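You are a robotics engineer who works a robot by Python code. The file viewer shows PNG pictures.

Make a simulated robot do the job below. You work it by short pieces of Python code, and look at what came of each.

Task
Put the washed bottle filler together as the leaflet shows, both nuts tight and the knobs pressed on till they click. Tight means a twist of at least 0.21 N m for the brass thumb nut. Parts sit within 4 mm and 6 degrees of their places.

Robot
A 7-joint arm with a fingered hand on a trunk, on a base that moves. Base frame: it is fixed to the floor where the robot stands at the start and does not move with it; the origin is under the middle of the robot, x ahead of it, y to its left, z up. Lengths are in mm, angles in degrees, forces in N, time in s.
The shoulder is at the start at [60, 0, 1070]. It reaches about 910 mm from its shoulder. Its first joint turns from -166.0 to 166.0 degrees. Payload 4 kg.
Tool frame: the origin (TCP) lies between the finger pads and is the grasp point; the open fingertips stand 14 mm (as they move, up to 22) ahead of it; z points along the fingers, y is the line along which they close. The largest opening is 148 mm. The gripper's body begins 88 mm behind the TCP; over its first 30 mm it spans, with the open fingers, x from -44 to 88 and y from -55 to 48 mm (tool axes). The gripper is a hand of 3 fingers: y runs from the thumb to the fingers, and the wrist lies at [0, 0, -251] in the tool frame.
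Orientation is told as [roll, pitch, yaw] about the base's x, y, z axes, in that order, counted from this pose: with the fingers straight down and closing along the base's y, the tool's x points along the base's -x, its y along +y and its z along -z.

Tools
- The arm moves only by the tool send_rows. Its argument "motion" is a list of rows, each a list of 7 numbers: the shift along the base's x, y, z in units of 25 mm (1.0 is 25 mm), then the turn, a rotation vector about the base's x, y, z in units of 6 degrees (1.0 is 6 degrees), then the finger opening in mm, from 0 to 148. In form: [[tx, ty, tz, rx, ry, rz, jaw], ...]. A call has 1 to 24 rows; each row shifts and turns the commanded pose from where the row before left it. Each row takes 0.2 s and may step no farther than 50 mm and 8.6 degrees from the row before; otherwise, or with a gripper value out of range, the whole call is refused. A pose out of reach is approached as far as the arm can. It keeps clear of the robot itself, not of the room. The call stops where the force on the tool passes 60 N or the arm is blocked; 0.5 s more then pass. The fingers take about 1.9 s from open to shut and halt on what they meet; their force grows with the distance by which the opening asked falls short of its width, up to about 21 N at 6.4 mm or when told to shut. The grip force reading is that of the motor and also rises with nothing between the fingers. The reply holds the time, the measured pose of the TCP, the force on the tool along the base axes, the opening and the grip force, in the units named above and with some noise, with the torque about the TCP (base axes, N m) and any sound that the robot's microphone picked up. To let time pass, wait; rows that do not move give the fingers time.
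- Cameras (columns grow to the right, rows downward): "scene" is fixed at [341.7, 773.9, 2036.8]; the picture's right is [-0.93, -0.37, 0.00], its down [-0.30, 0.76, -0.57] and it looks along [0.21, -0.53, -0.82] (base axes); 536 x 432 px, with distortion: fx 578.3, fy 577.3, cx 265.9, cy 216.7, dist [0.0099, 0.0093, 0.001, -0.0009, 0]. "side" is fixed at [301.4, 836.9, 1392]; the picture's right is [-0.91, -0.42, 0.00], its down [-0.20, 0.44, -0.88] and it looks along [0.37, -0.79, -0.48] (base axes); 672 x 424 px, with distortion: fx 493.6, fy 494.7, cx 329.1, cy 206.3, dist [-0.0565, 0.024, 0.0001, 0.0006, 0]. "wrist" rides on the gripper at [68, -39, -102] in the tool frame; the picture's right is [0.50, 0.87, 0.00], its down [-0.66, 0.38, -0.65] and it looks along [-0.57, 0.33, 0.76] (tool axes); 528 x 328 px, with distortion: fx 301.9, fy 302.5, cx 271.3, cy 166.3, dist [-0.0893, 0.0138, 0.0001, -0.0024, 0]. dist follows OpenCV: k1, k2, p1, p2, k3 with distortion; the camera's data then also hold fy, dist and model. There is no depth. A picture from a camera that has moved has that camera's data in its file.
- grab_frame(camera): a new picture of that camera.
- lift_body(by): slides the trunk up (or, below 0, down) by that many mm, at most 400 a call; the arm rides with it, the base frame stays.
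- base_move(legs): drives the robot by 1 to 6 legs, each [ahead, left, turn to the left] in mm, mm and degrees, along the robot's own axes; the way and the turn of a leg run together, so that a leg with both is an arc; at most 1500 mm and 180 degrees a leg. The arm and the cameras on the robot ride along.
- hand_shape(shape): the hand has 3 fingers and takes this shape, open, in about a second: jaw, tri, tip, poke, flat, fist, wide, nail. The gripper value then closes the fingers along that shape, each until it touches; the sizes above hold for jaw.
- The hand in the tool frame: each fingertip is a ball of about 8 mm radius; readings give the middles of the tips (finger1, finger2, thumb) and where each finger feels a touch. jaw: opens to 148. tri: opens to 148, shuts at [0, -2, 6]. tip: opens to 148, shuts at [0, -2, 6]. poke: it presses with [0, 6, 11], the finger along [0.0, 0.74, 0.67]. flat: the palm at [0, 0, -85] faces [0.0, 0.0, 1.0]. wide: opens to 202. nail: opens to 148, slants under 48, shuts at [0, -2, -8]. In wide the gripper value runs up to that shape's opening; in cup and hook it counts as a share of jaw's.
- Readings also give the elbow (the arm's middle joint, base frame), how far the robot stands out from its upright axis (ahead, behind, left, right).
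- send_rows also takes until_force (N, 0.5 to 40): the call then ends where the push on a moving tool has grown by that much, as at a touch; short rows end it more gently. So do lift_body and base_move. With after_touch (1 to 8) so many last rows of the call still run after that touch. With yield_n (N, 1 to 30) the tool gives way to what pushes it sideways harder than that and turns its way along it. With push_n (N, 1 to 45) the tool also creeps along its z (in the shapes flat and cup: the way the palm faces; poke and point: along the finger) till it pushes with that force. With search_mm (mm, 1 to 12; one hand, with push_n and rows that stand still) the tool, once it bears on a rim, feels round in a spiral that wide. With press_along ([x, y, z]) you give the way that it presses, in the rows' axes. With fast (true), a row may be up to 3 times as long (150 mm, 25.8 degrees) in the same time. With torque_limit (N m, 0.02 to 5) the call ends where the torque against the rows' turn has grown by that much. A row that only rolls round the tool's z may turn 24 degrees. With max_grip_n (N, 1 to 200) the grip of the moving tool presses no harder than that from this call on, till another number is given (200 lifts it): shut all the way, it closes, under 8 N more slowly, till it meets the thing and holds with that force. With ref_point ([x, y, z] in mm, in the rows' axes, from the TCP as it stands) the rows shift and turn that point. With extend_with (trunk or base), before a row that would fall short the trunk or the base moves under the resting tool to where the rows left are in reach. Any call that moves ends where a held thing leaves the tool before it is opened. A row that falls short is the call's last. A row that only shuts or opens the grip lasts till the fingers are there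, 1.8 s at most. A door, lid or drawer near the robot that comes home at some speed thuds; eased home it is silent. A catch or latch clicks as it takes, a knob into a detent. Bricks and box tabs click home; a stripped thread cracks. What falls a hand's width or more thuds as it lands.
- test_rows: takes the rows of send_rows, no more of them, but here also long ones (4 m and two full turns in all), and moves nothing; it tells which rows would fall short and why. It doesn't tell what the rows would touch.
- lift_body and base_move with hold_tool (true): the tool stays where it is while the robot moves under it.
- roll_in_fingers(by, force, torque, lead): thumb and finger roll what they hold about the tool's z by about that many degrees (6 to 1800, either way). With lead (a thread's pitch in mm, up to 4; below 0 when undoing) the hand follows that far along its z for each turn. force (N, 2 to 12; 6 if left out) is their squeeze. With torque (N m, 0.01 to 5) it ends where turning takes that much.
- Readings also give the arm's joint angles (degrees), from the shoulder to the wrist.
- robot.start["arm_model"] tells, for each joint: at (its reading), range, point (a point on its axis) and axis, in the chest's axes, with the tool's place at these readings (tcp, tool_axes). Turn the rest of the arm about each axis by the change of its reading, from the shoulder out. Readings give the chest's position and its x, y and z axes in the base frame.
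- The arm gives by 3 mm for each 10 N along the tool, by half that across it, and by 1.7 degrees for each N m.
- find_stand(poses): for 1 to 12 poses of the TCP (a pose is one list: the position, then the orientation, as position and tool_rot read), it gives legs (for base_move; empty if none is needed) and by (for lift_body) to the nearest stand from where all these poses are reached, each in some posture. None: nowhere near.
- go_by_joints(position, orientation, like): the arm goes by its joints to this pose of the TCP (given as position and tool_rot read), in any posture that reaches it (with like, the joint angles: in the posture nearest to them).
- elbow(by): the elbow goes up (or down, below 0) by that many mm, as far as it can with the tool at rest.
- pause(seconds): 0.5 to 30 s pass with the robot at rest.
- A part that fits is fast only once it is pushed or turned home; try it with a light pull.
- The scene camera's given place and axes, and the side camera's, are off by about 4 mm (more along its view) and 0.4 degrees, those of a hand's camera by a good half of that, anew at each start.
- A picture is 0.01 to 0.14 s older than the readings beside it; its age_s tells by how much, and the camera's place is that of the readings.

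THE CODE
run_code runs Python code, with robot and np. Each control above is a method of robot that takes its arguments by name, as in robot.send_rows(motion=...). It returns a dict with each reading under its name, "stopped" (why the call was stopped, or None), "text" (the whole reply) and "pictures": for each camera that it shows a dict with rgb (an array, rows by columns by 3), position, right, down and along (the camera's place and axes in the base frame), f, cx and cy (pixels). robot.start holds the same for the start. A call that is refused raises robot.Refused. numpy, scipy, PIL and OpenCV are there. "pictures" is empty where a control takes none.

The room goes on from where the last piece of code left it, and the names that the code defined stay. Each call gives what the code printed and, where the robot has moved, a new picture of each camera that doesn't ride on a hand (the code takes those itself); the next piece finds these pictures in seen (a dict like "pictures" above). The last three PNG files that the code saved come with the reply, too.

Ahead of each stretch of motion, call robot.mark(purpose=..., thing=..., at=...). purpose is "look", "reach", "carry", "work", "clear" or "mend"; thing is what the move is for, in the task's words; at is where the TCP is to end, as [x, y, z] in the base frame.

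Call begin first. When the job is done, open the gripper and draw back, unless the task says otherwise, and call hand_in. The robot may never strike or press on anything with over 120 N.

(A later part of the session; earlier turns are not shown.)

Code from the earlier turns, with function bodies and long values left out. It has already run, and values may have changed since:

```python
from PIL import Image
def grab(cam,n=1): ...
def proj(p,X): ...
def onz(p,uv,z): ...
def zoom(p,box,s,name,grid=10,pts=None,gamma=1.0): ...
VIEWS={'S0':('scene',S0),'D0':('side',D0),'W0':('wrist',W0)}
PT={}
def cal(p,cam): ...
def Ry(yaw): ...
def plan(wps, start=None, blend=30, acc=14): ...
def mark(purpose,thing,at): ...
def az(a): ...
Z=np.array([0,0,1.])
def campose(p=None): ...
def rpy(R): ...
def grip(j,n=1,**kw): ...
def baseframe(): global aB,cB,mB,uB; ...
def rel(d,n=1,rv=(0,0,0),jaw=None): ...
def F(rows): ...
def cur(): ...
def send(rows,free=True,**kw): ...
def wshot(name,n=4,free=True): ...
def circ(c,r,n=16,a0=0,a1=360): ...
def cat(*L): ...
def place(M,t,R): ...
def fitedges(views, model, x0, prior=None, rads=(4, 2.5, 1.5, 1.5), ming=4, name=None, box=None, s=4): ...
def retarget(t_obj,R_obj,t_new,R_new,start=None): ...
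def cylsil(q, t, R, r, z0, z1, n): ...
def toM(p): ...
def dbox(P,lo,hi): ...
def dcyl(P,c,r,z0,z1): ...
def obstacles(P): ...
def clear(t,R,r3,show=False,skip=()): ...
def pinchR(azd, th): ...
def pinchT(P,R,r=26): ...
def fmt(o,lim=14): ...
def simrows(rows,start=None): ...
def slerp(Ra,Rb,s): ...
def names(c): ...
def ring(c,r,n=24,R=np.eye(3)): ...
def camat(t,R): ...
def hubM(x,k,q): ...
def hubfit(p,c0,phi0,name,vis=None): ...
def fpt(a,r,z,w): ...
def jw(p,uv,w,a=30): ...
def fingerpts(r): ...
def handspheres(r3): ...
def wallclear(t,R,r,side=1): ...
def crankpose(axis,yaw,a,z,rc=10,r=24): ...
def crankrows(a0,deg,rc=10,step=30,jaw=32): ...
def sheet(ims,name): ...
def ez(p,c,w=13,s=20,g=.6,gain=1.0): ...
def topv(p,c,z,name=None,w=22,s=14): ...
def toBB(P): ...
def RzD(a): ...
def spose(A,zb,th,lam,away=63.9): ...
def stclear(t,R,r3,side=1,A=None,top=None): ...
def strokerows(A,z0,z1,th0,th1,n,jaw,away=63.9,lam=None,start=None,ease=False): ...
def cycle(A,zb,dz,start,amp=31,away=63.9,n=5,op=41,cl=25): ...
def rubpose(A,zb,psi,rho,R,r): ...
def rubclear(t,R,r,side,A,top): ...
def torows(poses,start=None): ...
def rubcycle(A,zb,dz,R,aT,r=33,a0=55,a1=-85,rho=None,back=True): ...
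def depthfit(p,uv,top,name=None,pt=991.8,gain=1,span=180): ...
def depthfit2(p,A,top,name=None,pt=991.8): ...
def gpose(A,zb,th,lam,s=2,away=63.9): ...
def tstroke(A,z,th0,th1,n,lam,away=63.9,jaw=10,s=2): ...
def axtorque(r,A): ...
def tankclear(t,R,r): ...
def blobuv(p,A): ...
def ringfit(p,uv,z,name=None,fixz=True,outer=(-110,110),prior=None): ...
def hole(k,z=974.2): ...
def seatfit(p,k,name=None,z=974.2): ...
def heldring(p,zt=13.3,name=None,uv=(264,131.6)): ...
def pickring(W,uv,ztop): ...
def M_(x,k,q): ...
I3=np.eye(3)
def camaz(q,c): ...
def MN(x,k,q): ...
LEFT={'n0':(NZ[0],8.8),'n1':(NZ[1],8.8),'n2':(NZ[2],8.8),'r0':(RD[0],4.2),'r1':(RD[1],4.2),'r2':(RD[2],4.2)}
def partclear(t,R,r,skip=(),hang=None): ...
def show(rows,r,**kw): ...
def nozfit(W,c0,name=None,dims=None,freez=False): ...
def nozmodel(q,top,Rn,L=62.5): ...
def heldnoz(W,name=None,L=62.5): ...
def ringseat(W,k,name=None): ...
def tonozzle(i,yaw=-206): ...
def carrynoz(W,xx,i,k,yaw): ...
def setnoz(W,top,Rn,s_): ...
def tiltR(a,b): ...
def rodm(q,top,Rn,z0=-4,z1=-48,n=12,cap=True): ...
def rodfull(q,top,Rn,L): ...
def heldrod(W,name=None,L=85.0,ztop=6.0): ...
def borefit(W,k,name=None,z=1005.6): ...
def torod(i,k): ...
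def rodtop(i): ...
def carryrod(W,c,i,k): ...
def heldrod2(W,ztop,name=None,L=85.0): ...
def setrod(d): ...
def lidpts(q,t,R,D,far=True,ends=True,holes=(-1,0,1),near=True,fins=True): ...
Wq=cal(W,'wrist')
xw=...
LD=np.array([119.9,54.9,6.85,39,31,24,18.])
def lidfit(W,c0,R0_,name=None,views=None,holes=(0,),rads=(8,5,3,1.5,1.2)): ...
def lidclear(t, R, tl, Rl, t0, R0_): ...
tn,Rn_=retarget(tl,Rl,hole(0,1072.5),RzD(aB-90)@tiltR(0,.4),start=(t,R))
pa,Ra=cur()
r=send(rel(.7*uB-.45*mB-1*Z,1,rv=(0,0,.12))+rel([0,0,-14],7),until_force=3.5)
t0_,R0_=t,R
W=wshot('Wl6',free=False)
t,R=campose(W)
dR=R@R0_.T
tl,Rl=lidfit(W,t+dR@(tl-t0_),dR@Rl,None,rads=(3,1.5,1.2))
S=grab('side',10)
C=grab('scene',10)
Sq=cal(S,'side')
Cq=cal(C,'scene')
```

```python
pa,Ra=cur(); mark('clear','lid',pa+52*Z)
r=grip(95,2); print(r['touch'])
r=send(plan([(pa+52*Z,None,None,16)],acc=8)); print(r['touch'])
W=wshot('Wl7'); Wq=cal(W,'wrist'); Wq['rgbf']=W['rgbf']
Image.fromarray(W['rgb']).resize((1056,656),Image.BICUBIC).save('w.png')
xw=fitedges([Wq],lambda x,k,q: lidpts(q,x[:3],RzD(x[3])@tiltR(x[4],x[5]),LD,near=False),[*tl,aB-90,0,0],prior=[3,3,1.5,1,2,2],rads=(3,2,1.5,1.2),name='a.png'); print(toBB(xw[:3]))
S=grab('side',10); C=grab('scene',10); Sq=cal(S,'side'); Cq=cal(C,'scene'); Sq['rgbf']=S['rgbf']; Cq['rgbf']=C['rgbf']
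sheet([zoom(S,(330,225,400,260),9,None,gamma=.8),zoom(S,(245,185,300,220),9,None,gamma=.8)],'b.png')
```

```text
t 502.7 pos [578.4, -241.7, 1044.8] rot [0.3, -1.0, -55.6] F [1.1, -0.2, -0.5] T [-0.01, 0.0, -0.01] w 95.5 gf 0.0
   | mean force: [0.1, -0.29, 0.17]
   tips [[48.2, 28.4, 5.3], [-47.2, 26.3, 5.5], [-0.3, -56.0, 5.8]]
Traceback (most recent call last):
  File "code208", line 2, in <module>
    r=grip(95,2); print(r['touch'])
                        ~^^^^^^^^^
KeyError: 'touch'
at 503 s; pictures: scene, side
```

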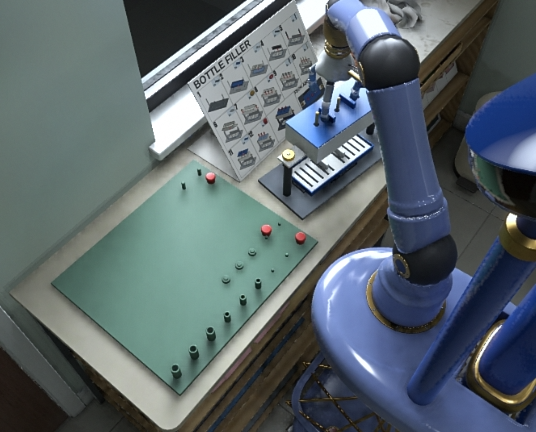

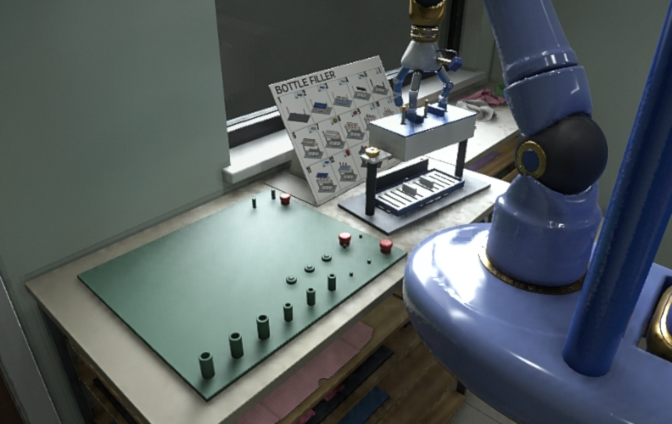

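```python
r=send(plan([(pa+52*Z,None,None,16)],acc=8)); print(r.get('touch'))
W=wshot('Wl7'); Wq=cal(W,'wrist'); Wq['rgbf']=W['rgbf']
Image.fromarray(W['rgb']).resize((1056,656),Image.BICUBIC).save('w.png')
xw=fitedges([Wq],lambda x,k,q: lidpts(q,x[:3],RzD(x[3])@tiltR(x[4],x[5]),LD,near=False),[*tl,aB-90,0,0],prior=[3,3,1.5,1,2,2],rads=(3,2,1.5,1.2),name='a.png'); print(toBB(xw[:3]))
S=grab('side',10); C=grab('scene',10); Sq=cal(S,'side'); Cq=cal(C,'scene'); Sq['rgbf']=S['rgbf']; Cq['rgbf']=C['rgbf']
sheet([zoom(S,(330,225,400,260),10,None,gamma=.8),zoom(S,(245,185,300,220),10,None,gamma=.8)],'b.png')
```

```text
t 504.1 pos [575.9, -243.9, 1096.8] rot [0.3, -1.0, -55.6] F [-0.5, 0.3, 0.6] T [0.0, -0.02, 0.01] w 95.5 gf 0.0
   track err [-0.8 -2.1  0.3] [-0.    0.11 -0.29]
None
fit [ 556.13 -232.14 1027.08  -26.3     0.18    0.4 ] sd [0.06 0.05 0.12 0.06 0.07 0.16] n 108 med 0.26 out 4
[  -0.52295626   -0.66269142 1027.08233365]
at 504 s; pictures: scene, side, w.png, a.png, b.png
```

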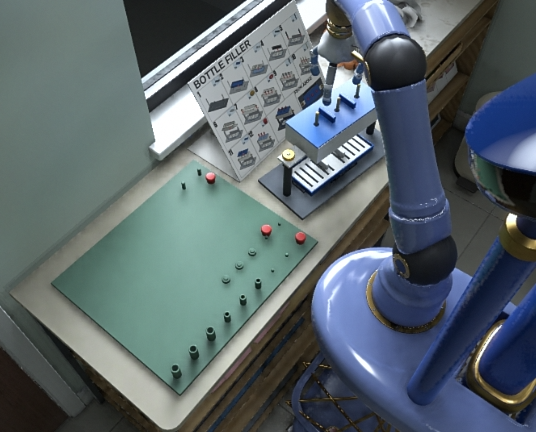

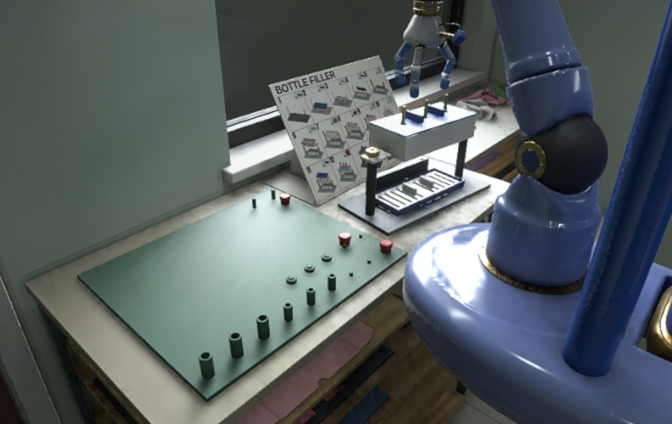

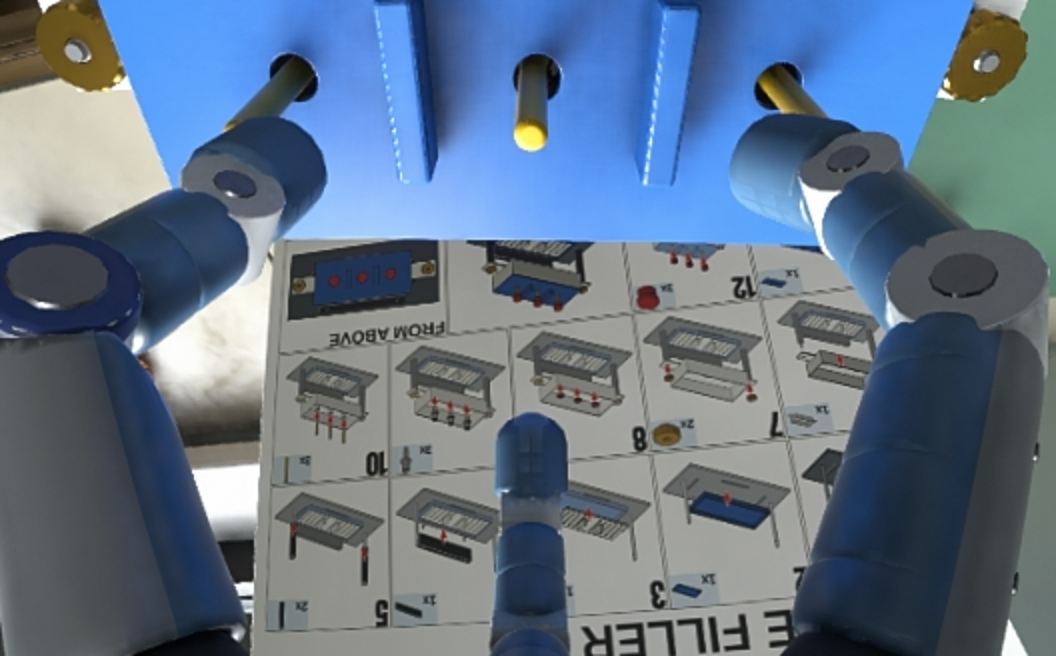

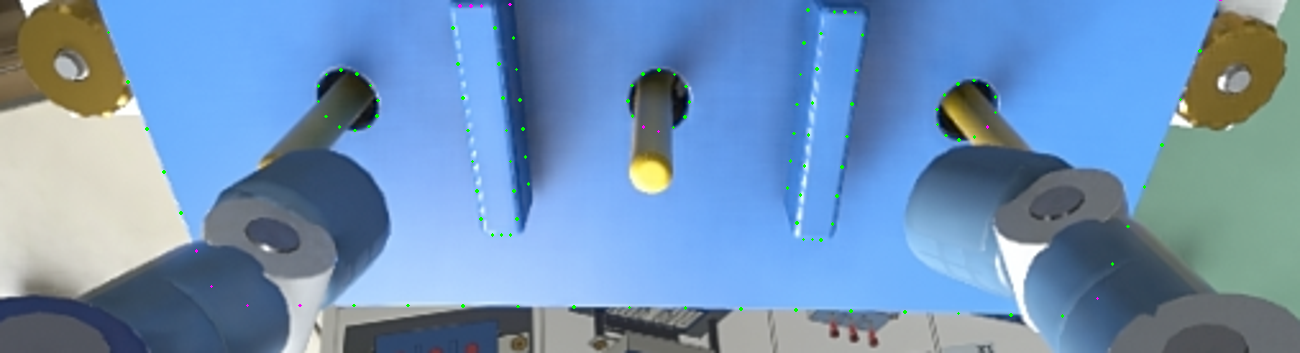

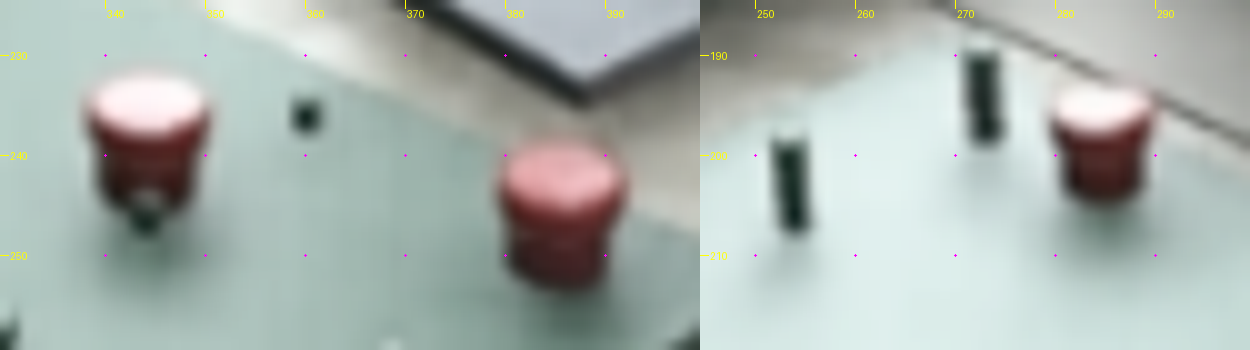

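```python
KN=[PT['knobA'].copy(),PT['knobB'].copy(),PT['knobC'].copy()]
best=[]
for nm,(cam,p) in VIEWS.items():
    if cam!='wrist': continue
    q_=cal(p,'wrist')
    for i,c in enumerate(KN):
        v=c-q_['position']; dist=np.linalg.norm(v)
        if v@q_['along']>0.7*dist and dist<230:
            uv=proj(q_,c)[0]
            if 20<uv[0]<508 and 20<uv[1]<308: best.append((round(dist),nm,i,uv.round().astype(int)))
best.sort(key=lambda b:b[0]); ims=[]
for dist,nm,i,uv in best:
    p=VIEWS[nm][1]; px=p['rgb'][uv[1],uv[0]].astype(int)
    if px[0]>px[1]+50 and len(ims)<5:
        print(dist,nm,i,uv); ims.append(zoom(p,(uv[0]-35,uv[1]-45,uv[0]+35,uv[1]+35),4,None,gamma=.8))
sheet(ims,'a.png')
pg=onz(cal(VIEWS['W76'][1],'wrist'),(482.5,198),836); print(pg,pg-KN[1],np.degrees(np.arctan2(*(pg-KN[1])[1::-1])))
```

```text
177 W32 0 [206 240]
178 W31 0 [206 240]
178 W36 2 [152 279]
186 W71 1 [472 201]
194 Wb 1 [456 180]
[629.45626524  62.47362595 836.        ] [ -1.9823399   18.03317358 -14.53235323] 96.27318856901292
at 504 s; pictures: a.png
```

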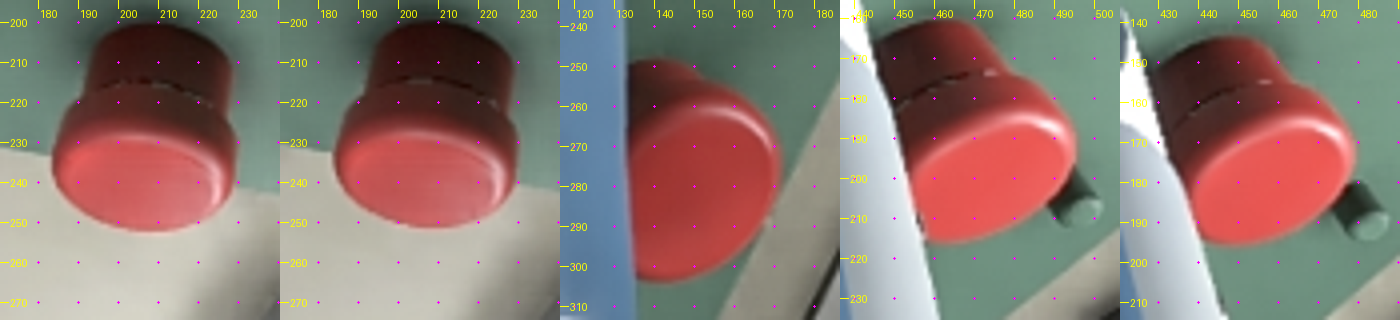

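```python
for k in (-1,0,1): LEFT['t%d'%k]=(hole(k,1076),13)
LEFT['lidtop']=(hole(0,1046),46)
for i,yaws in ((0,(-114,-56)),(1,(-114,)),(2,(-206,-86,-77,-197))):
    for y in yaws:
        c=clear(KN[i]*[1,1,0]+[0,0,851],Ry(y),[23]*3); c.pop('mat'); c.pop('table')
        if i==2: c.pop('knobC')
        print(i,y,partclear(KN[i],Ry(y),23),sorted([(v[0],k,v[1]) for k,v in c.items()])[:3])
pa,Ra=cur(); hov=np.r_[KN[0][:2],885]
rows=plan([(pa+[0,10,12],None,80,30),(np.array([585,-100,1100.]),-75,50,47),(np.array([556,15,1020.]),-100,32,47),(hov+[0,0,45],-114,32,40),(hov,-114,32,22)],acc=12)
for p,R,j in simrows(rows): print(p.round(0),rpy(R)[2].round(0),round(j),partclear(p,R,j/2+8))
print(robot.test_rows(motion=F(rows+rel([0,0,-36]))[:24])['text'])
```

```text
0 -114 ('post', 71.0) [(np.float64(209.6), 'leaf', np.str_('f1s1')), (np.float64(250.5), 'knobC', np.str_('f0s2')), (np.float64(293.0), 'peg1', np.str_('f0s2'))]
0 -56 ('post', 72.6) [(np.float64(186.8), 'leaf', np.str_('f1s2')), (np.float64(227.0), 'knobC', np.str_('f1s2')), (np.float64(270.3), 'peg1', np.str_('f1s2'))]
1 -114 ('post', 48.7) [(np.float64(140.8), 'leaf', np.str_('f1s1')), (np.float64(180.5), 'knobC', np.str_('f1s2')), (np.float64(215.6), 'peg2', np.str_('f0s2'))]
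2 -206 ('post', 119.2) [(np.float64(1.3), 'leaf', np.str_('body')), (np.float64(13.5), 'peg1', np.str_('f0s0')), (np.float64(27.7), 'peg2', np.str_('f2s1'))]
2 -86 ('post', 119.2) [(np.float64(1.3), 'leaf', np.str_('body')), (np.float64(13.5), 'peg1', np.str_('f1s0')), (np.float64(27.7), 'peg2', np.str_('f0s1'))]
2 -77 ('post', 119.1) [(np.float64(2.1), 'leaf', np.str_('body')), (np.float64(8.5), 'peg1', np.str_('f1s0')), (np.float64(32.7), 'peg2', np.str_('f0s0'))]
2 -197 ('post', 119.1) [(np.float64(2.1), 'leaf', np.str_('body')), (np.float64(8.5), 'peg1', np.str_('f0s0')), (np.float64(32.7), 'peg2', np.str_('f2s0'))]
[ 577. -234. 1107.] -55.0 82 ('t1', 15.4)
[ 578. -210. 1108.] -59.0 75 ('t1', 15.7)
[ 581. -174. 1105.] -64.0 67 ('t1', 25.6)
[ 583. -128. 1102.] -71.0 56 ('t1', 16.6)
[ 581.  -84. 1089.] -78.0 48 ('t1', 39.5)
[ 572.  -47. 1063.] -86.0 42 ('tank', 42.5)
[ 562.  -11. 1038.] -94.0 36 ('tank', 52.1)
[ 555.   16. 1008.] -102.0 32 ('post', 61.6)
[550.  26. 970.] -108.0 32 ('post', 60.7)
[547.  32. 938.] -113.0 32 ('post', 67.5)
[546.  34. 916.] -114.0 32 ('post', 70.5)
[546.  34. 895.] -114.0 32 ('post', 70.6)
[546.  34. 885.] -114.0 32 ('post', 70.6)
every row is in reach
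fingertips at the last pose, as now bent (base frame): [[591.0, 68.0, 843.0], [551.0, -19.0, 843.0], [496.0, 58.0, 843.0]]
at 504 s; pictures: scene, side
```

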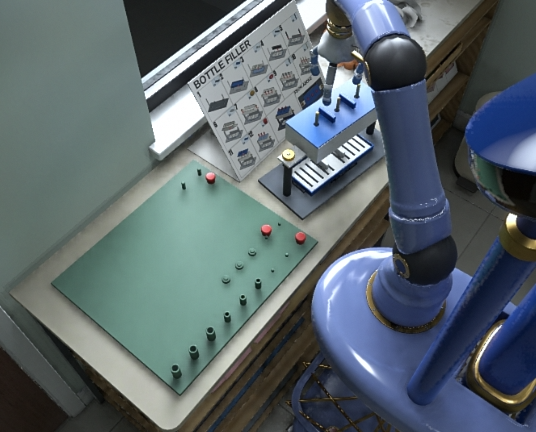

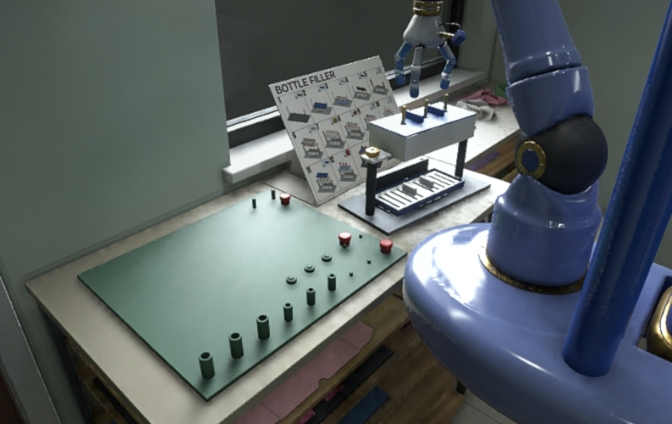

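```python
mark('reach','red knob',np.r_[KN[0][:2],851]); r=send(rows)
def knobm(q,top,Rn,D):
    rh,hh,rb,H=D; c=Rn.T@(q['position']-top); a=np.degrees(np.arctan2(c[1],c[0]))
    return place(cat(circ((0,0,-1.3),rh-.45,16,a+100,a+260),cylsil(q,top,Rn,rh,-2.5,-hh+1.5,3),circ((0,0,-hh),rh-.3,12,a-60,a+60),circ((0,0,-H),rb,12,a-60,a+60)),top,Rn)
W=wshot('Wk0'); Wq=cal(W,'wrist'); Wq['rgbf']=W['rgbf']
xk=fitedges([Wq],lambda x,k,q: knobm(q,np.r_[x[:2],850.4],I3,x[2:]),[*KN[0][:2],12.5,8,10.6,22],prior=[3,3,1,2,1,.5],rads=(4,2.5,1.5,1.2),name='a.png'); print(campose(W)[0])
zoom(W,(225,60,305,140),10,'w.png',gamma=.7);
```

```text
t 507.1 pos [546.0, 33.4, 885.4] rot [0.0, -0.1, -113.8] F [-0.3, -0.3, 0.2] T [0.0, -0.02, 0.0] w 31.0 gf 0.1
   track err [-0.2 -1.5  0.3] [-0.   -0.15  0.19]
fit [546.33  34.4   12.8    7.17  10.53  20.49] sd [0.06 0.15 0.08 0.5  0.28 0.88] n 46 med 0.21 out 0
[545.6815816   32.91099487 885.24553447]
at 507 s; pictures: scene, side, a.png, w.png
```

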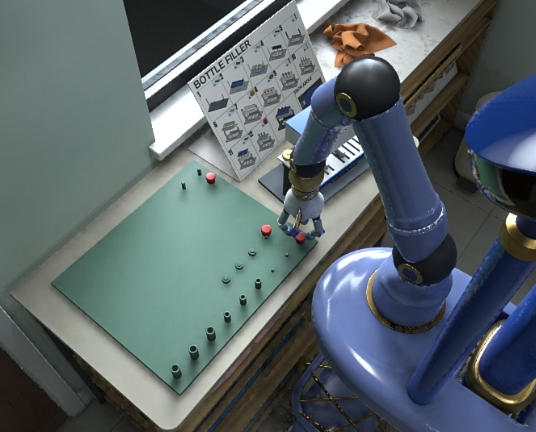

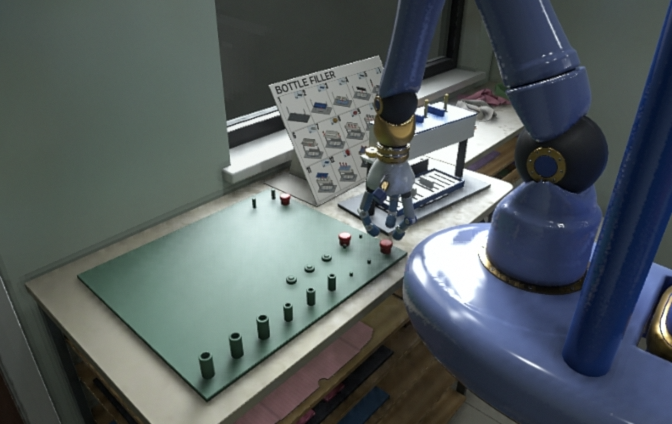

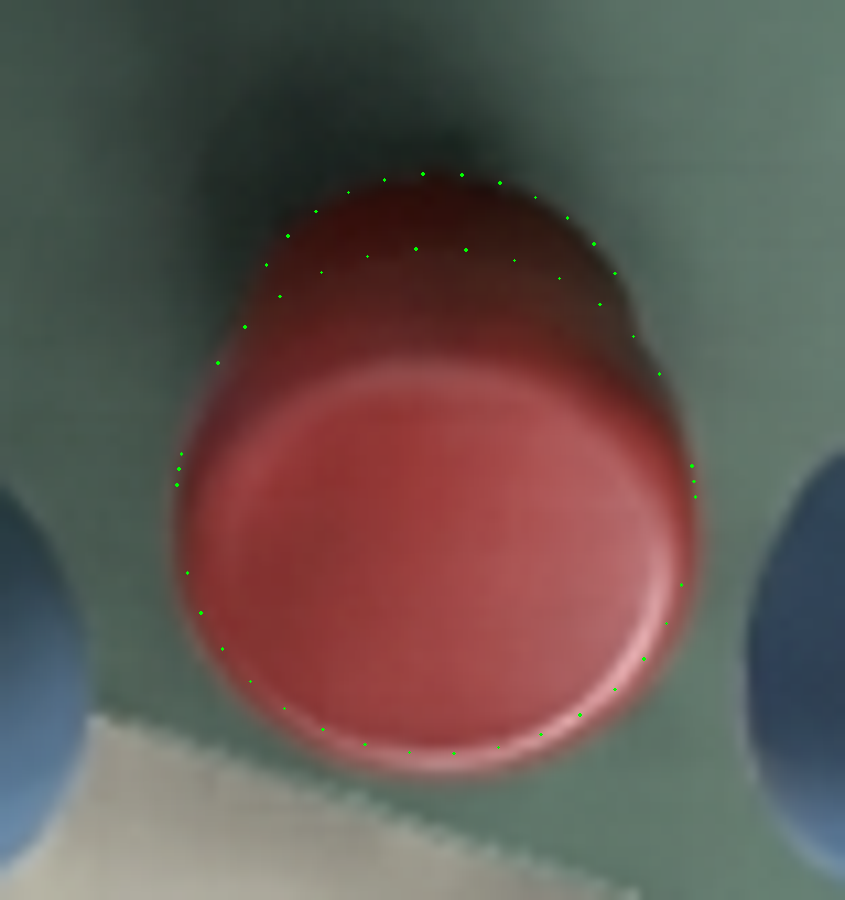

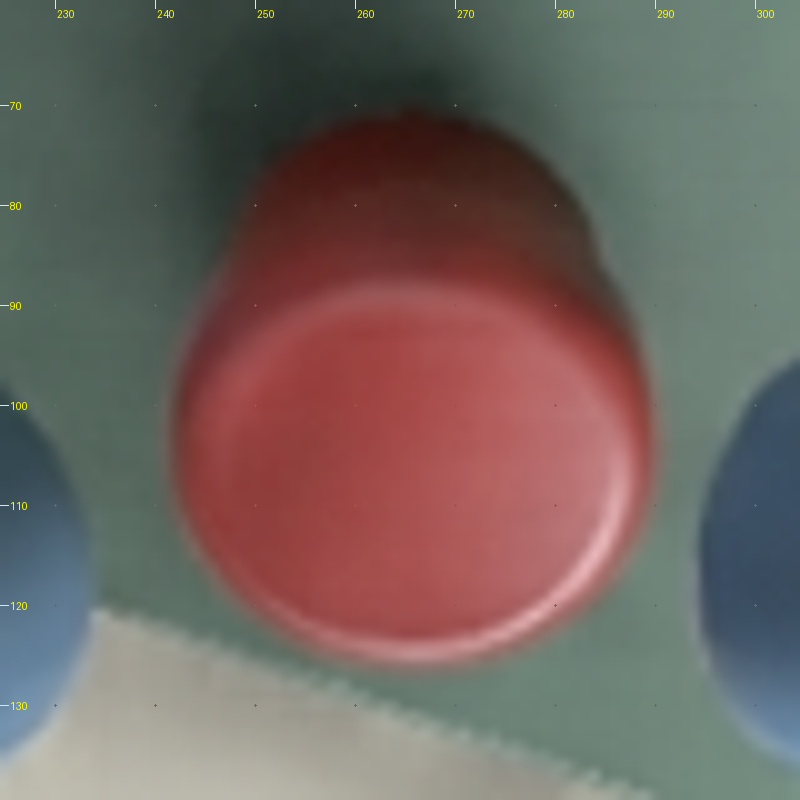

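```python
c_=np.r_[xk[:2],850.4]-.6*az(96); d=c_+[0,0,.4]-campose(W)[0]; pa,Ra=cur(); mark('reach','red knob',pa+d)
send(plan([(pa+d,None,None,16)],acc=9),free=False)
r=grip(8,3,max_grip_n=16); print(r.get('touch'),r['grip_width'],r['ft_force'])
W=wshot('Wk1',free=False); zoom(W,(215,85,315,190),8,'a.png',gamma=.7)
if all(x is not None for x in r['touch']):
    pa,Ra=cur(); mark('carry','red knob',hole(-1,1075)); r=send(plan([(pa+30*Z,None,None,15)],acc=8)); print(r.get('touch'))
    W=wshot('Wk2'); zoom(W,(215,85,315,190),8,'w.png',gamma=.7)
```

```text
t 508.3 pos [546.5, 35.7, 849.8] rot [0.0, -0.1, -113.8] F [-0.4, 0.5, 0.0] T [0.03, 0.01, 0.01] w 31.0 gf 0.0
t 509.4 pos [546.3, 35.4, 849.9] rot [0.2, 0.0, -113.9] F [-0.8, -0.8, 0.5] T [-0.04, -0.01, 0.01] w 22.7 gf 11.7
   | mean force: [-0.32, -0.3, 0.25]
   | touch: [[9.5, 5.2, 5.6], [-12.0, 6.5, 6.0], [0.0, -13.2, 5.9]]
   tips [[14.8, 8.1, 5.5], [-15.6, 10.3, 4.6], [0.2, -18.3, 5.0]]
[[9.5, 5.2, 5.6], [-12.0, 6.5, 6.0], [0.0, -13.2, 5.9]] 22.7 [-0.8, -0.8, 0.5]
t 510.7 pos [546.8, 35.5, 880.4] rot [0.1, -0.1, -113.8] F [-0.6, -0.2, 0.4] T [-0.02, -0.01, -0.01] w 22.7 gf 11.7
   | touch: [[9.6, 5.6, 6.0], [-11.8, 6.6, 6.3], [0.2, -13.0, 6.0]]
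   track err [-0.3  1.1 -1. ] [ 0.09 -0.08  0.09]
[[9.6, 5.6, 6.0], [-11.8, 6.6, 6.3], [0.2, -13.0, 6.0]]
at 511 s; pictures: scene, side, a.png, w.png
```

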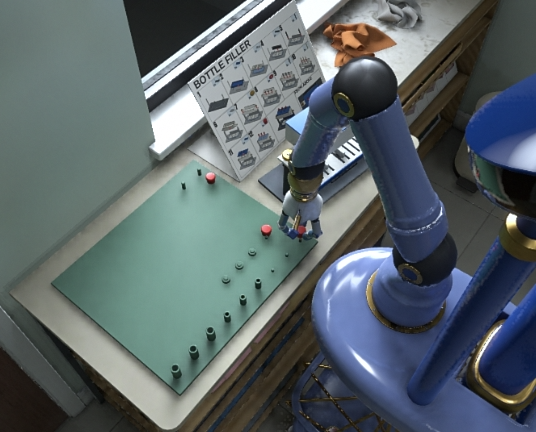

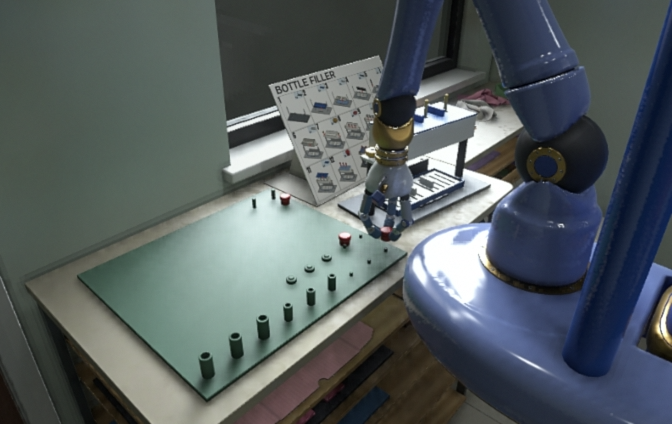

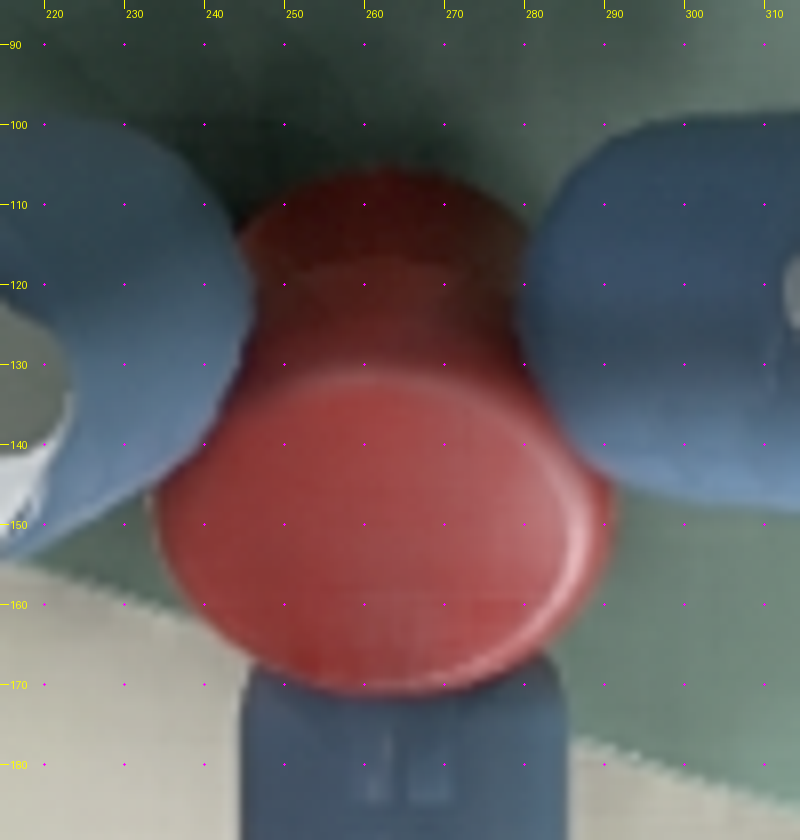

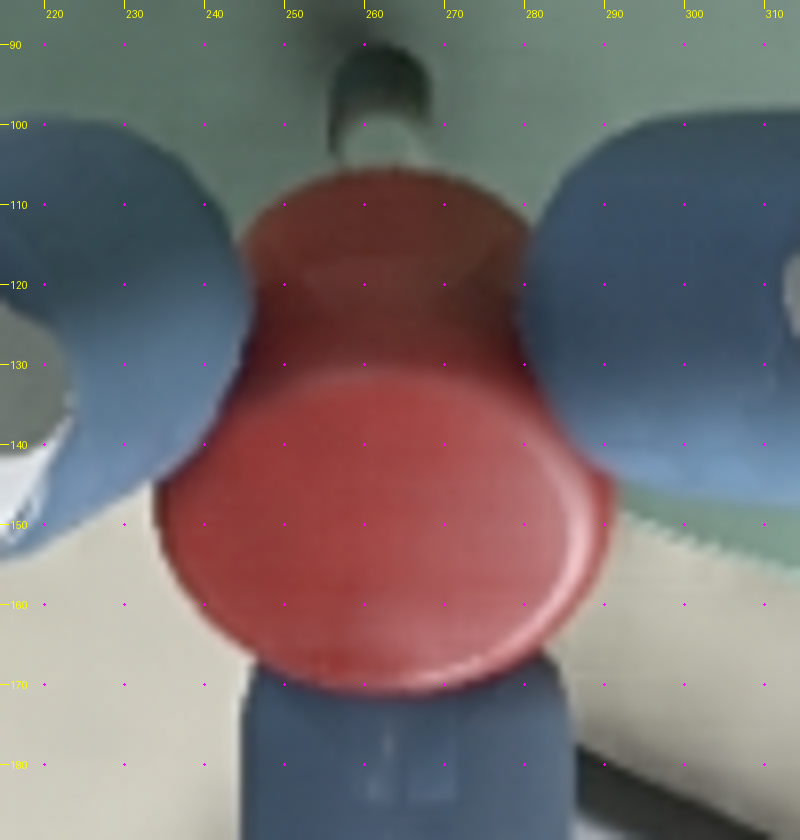

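```python
def knobh(q,top,Rn,D):
    rh,rb,H=D; c=Rn.T@(q['position']-top); a=np.degrees(np.arctan2(c[1],c[0]))
    return place(cat(circ((0,0,-1.2),rh-.4,8,a+140,a+220),circ((0,0,-2),rh,5,a+95,a+130),circ((0,0,-2),rh,5,a-130,a-95),circ((0,0,-H),rb,12,a-50,a+50)),top,Rn)
def chroma(W):
    q=cal(W,'wrist'); f=W['rgbf']; g=(f[...,0]-f[...,1])/(f.sum(2)+30)*300+100; q['rgbf']=np.repeat(g[...,None],3,2).astype(np.float32); return q
v0,v1=chroma(VIEWS['Wk0'][1]),chroma(VIEWS['Wk1'][1])
xk=fitedges([v0,v1],lambda x,k,q: knobh(q,np.r_[x[2*k:2*k+2],850.4],I3,[x[4],x[5],22.1]),[546.4,33.8,546.4,34.5,13,10.6],prior=[3,3,3,3,1,1],rads=(3,2,1.5,1.2),name='a.png'); KD_=[xk[4],xk[5],22.1]
t1=campose(VIEWS['Wk1'][1])[0]; print(t1, xk[2:4]-t1[:2],850.4-t1[2])
def heldknob(W,zt,name=None):
    t,R=campose(W); q=chroma(W); c0=onz(q,(262.3,151),t[2]+zt)
    x=fitedges([q],lambda x,k,q: knobh(q,np.r_[x[:2],c0[2]],tiltR(x[2],x[3]),KD_),[*c0[:2],0,0],prior=[2,2,1.5,1.5],rads=(3,2,1.5,1.2),name=name)
    top=np.r_[x[:2],c0[2]]; Rn=tiltR(x[2],x[3]); bot=top-22.1*Rn[:,2]; print('top',(top-t).round(1),'bottom',(bot-t).round(1)); return top,bot,Rn
ZT=850.4-t1[2]; top,bot,Rn=heldknob(W,ZT)
pa,Ra=cur()
rows=plan([(pa+[0,0,60],None,None,35),(np.array([556,10,1050.]),None,None,47),(np.array([566,-80,1118.]),None,None,47),(hole(-1,1120)+15*uB,None,None,42),(hole(-1,1112),None,None,20)],acc=11)
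for k in (-1,0,1): LEFT['t%d'%k]=(hole(k,1066),6)
show(rows,19,hang=(23,11))
```

```text
fit [546.61  32.78 546.96  33.6   12.76  11.13] sd [0.08 0.13 0.07 0.14 0.08 0.14] n 60 med 0.15 out 0
[546.91200727  35.73629552 849.66002661] [ 0.05156125 -2.14037544] 0.7399733889016034
fit [546.35  33.95  -3.02   0.02] sd [0.15 0.31 1.12 0.67] n 30 med 0.15 out 0
top [ 0.1 -1.4  0.7] bottom [  0.1  -2.5 -21.3]
[546.  35. 891.] -114.0 8 ('post', 72.8)
[546.  35. 913.] -114.0 8 ('post', 72.8)
[547.  33. 944.] -114.0 8 ('post', 70.7)
[550.  25. 983.] -114.0 8 ('tank', 65.5)
[ 554.   15. 1027.] -114.0 8 ('tank', 68.6)
[ 558.  -10. 1065.] -114.0 8 ('tank', 65.8)
[ 562.  -46. 1092.] -114.0 8 ('tank', 63.8)
[ 564.  -83. 1114.] -114.0 8 ('t1', 65.6)
[ 559. -123. 1118.] -114.0 8 ('t1', 46.9)
[ 552. -163. 1119.] -114.0 8 ('t1', 39.3)
[ 545. -203. 1119.] -114.0 8 ('t0', 37.1)
[ 539. -241. 1120.] -114.0 8 ('t0', 32.8)
[ 534. -270. 1120.] -114.0 8 ('t-1', 35.4)
[ 529. -288. 1116.] -114.0 8 ('t-1', 27.2)
[ 526. -295. 1112.] -114.0 8 ('t-1', 23.0)
15 every row is in reach
fingertips at the last pose, as now bent (base frame): [[539.0, -283.0, 1107.0], [528.0, -312.0, 1107.0], [509.0, -286.0, 1107.0]]
at 511 s; pictures: scene, side, a.png
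```

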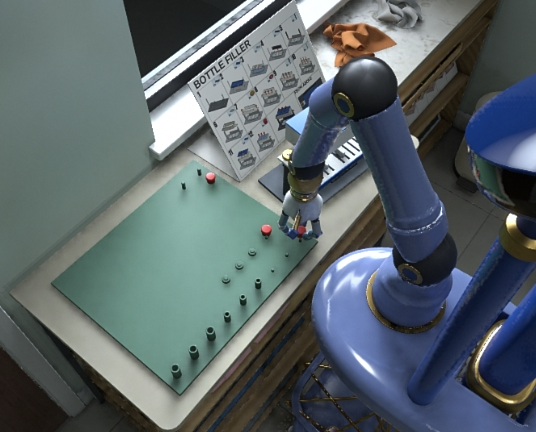

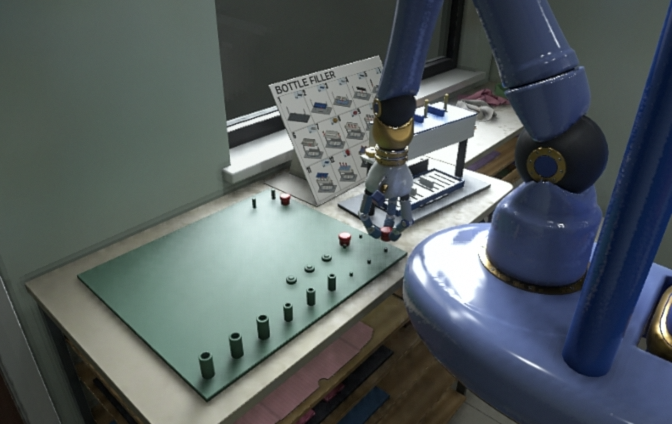

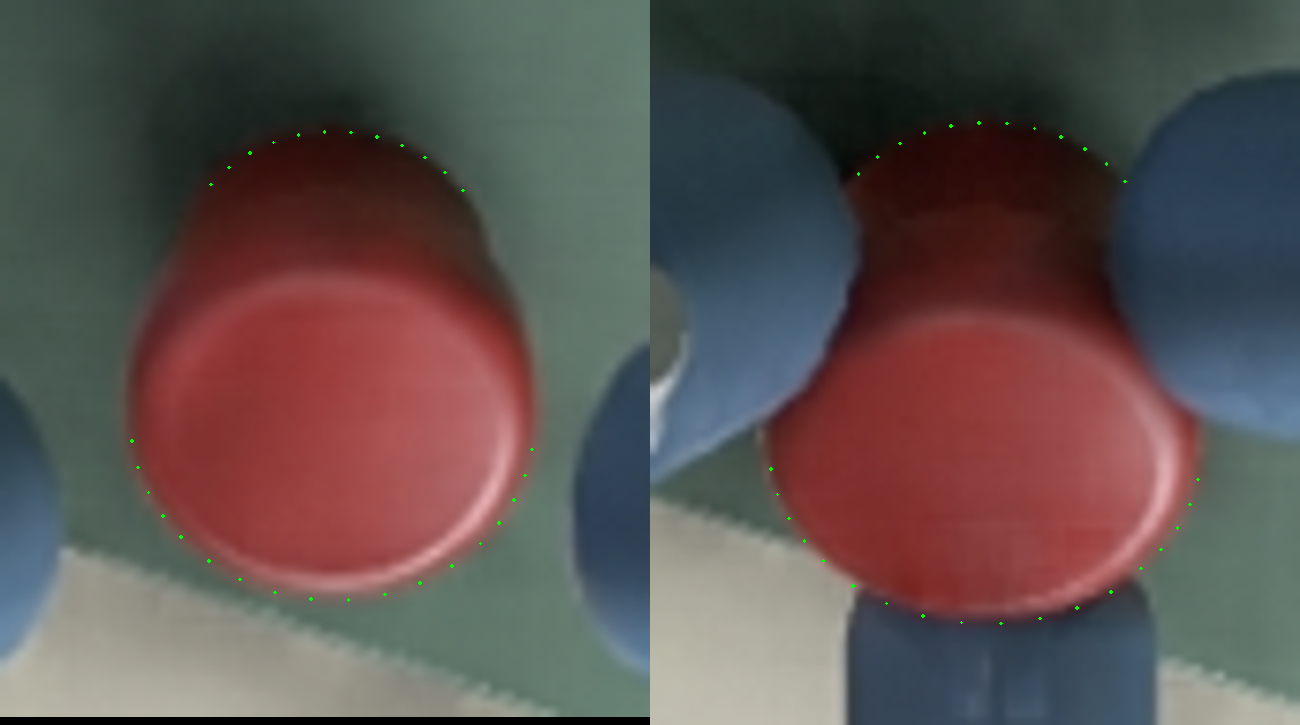

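```python
r=send(rows); print(r.get('touch'),r['fingertips'])
W=wshot('Wk3'); t,R=campose(W); Wq=cal(W,'wrist')
zoom(W,(215,45,315,180),7,'w.png',gamma=.8,pts=proj(Wq,[hole(-1,1065.7),hole(-1,1027)]));
top,bot,Rn=heldknob(W,ZT,'a.png')
```

```text
t 514.2 pos [525.2, -292.0, 1111.7] rot [0.1, 0.0, -113.8] F [-0.2, 0.2, 0.4] T [-0.01, 0.01, -0.01] w 23.3 gf 11.7
   | touch: [[10.2, 6.2, 6.2], [-12.7, 5.2, 6.2], [0.3, -13.5, 5.2]]
   track err [-0.   2.4 -0.3] [0.03 0.05 0.07]
[[10.2, 6.2, 6.2], [-12.7, 5.2, 6.2], [0.3, -13.5, 5.2]] [[14.8, 8.1, 5.5], [-16.8, 8.7, 5.2], [0.2, -18.3, 5.0]]
fit [ 525.69 -293.22   -5.69    0.29] sd [0.13 0.28 0.97 0.64] n 30 med 0.26 out 0
top [ 0.2 -0.3  0.7] bottom [  0.1  -2.5 -21.3]
at 514 s; pictures: scene, side, w.png, a.png
```

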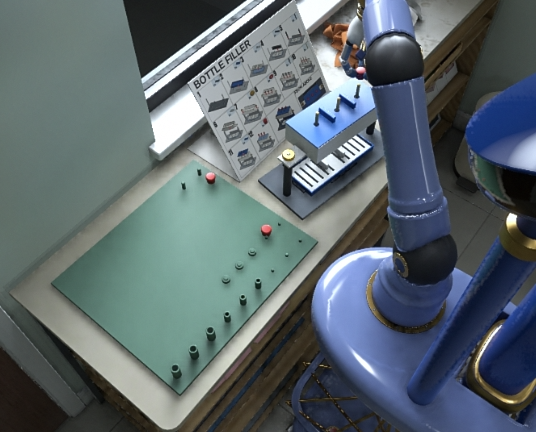

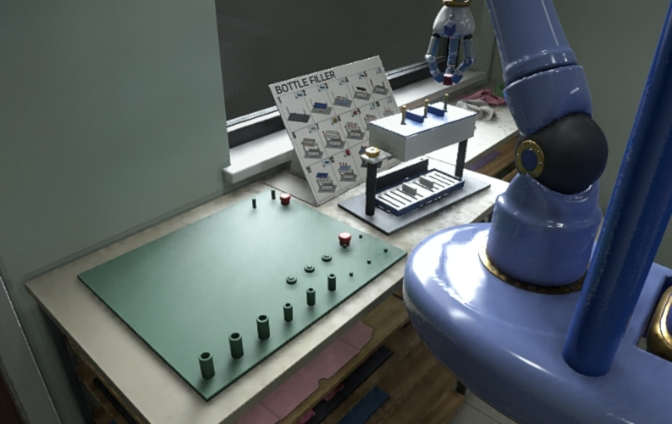

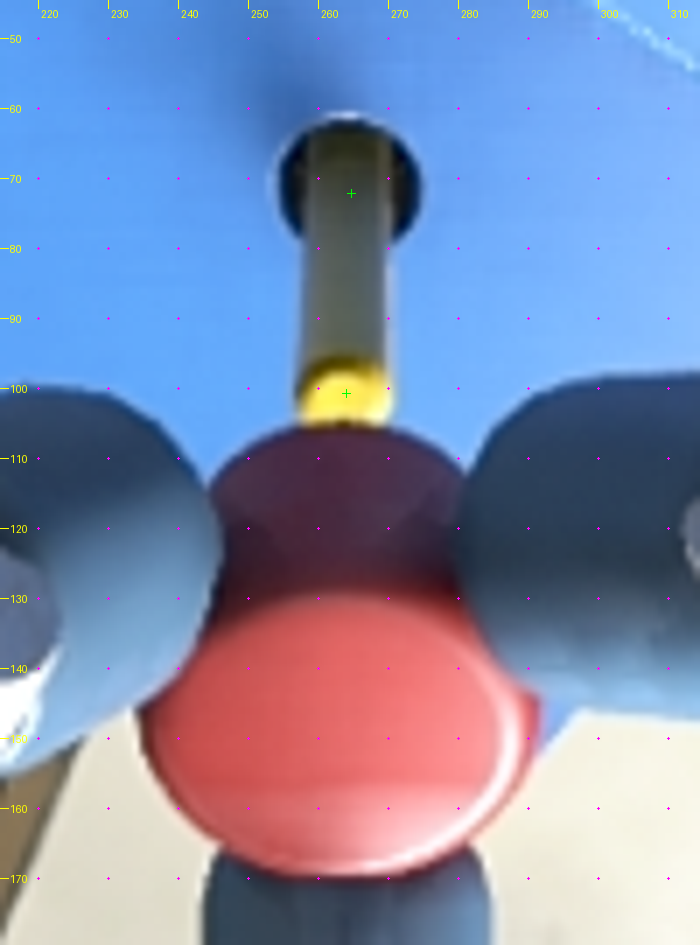

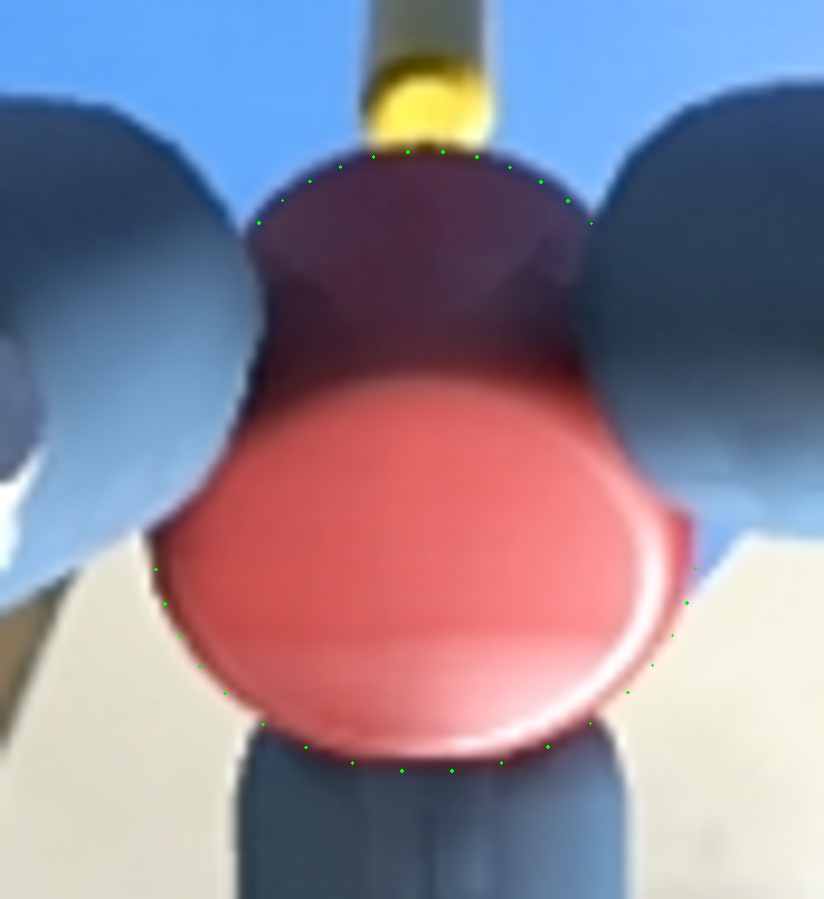

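```python
rt=onz(Wq,(263.6,101.7),1065.7); off=np.array([0.0,-1.1,0]); d=rt-(t+off); d[2]=1090.5-t[2]; print(rt,d)
pa,Ra=cur(); mark('carry','red knob',pa+d-12*Z)
send(plan([(pa+d,None,None,10)],acc=8),free=False)
W=wshot('Wk4',free=False); zoom(W,(215,55,315,180),7,'a.png',gamma=.8)
r=send(rel([0,0,-24],8),until_force=3); print(r['stopped'],r.get('touch')); print(r['text'])
W=wshot('Wk5',free=False); print(campose(W)[0]); zoom(W,(215,55,315,180),7,'w.png',gamma=.8);
```

```text
[ 525.33692283 -295.40607982 1065.7       ] [ -0.14380818  -1.38755899 -21.29230152]
t 515.1 pos [524.5, -295.2, 1090.4] rot [0.0, -0.1, -113.9] F [-0.6, 0.0, 0.2] T [0.0, 0.02, -0.01] w 23.3 gf 11.1
   | touch: [[10.5, 6.6, 6.3], [-10.8, 5.9, 5.8], [0.3, -12.7, 5.9]]
t 517.0 pos [527.1, -294.4, 1075.9] rot [0.0, -0.1, -113.9] F [0.2, 0.4, -0.8] T [0.02, -0.01, 0.02] w 23.4 gf 14.9
   | touch: [[9.2, 6.3, 6.2], [-11.7, 5.7, 6.3], [0.0, -12.1, 5.8]]
   | heard: snap
   | stopped in row 7: the force on the tool changed by as much as was asked; the commanded pose now lies on the row's line, as far along as the tool got
stopped in row 7: the force on the tool changed by as much as was asked; the commanded pose now lies on the row's line, as far along as the tool got [[9.2, 6.3, 6.2], [-11.7, 5.7, 6.3], [0.0, -12.1, 5.8]]
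t: 517.0
position: [527.1, -294.4, 1075.9]
tool_rot: [0.0, -0.1, -113.9]
ft_force: [0.2, 0.4, -0.8]
torque: [0.02, -0.01, 0.02]
grip_width: 23.4
grasp_force: 14.9
shape: tip
fingertips: [[14.8, 8.1, 5.5], [-16.8, 8.7, 5.2], [-0.4, -17.1, 5.3]]
touch: [[9.2, 6.3, 6.2], [-11.7, 5.7, 6.3], [0.0, -12.1, 5.8]]
joint angles: [24.8, 35.7, -32.5, 78.2, 19.3, 71.4, -51.0]
elbow: [427.8, 8.2, 1396.4]
joints allow a turn about the tool's z of: [250.0, -140.0]
trunk travel left (down, up): [-577.0, 13.0]
robot x, y, heading: [219.3, 184.6, -16.5]
stands out: [481.0, 335.0, 316.0, 436.0]
chest position: [218.5, 187.0, 1141.5]
chest axes: [[0.9595, -0.2818, 0.0], [0.2818, 0.9595, 0.0], [0.0, 0.0, 1.0]]
heard: snap
stopped in row 7: the force on the tool changed by as much as was asked; the commanded pose now lies on the row's line, as far along as the tool got
[ 526.10429927 -294.31224898 1076.32059649]
at 517 s; pictures: scene, side, a.png, w.png
```

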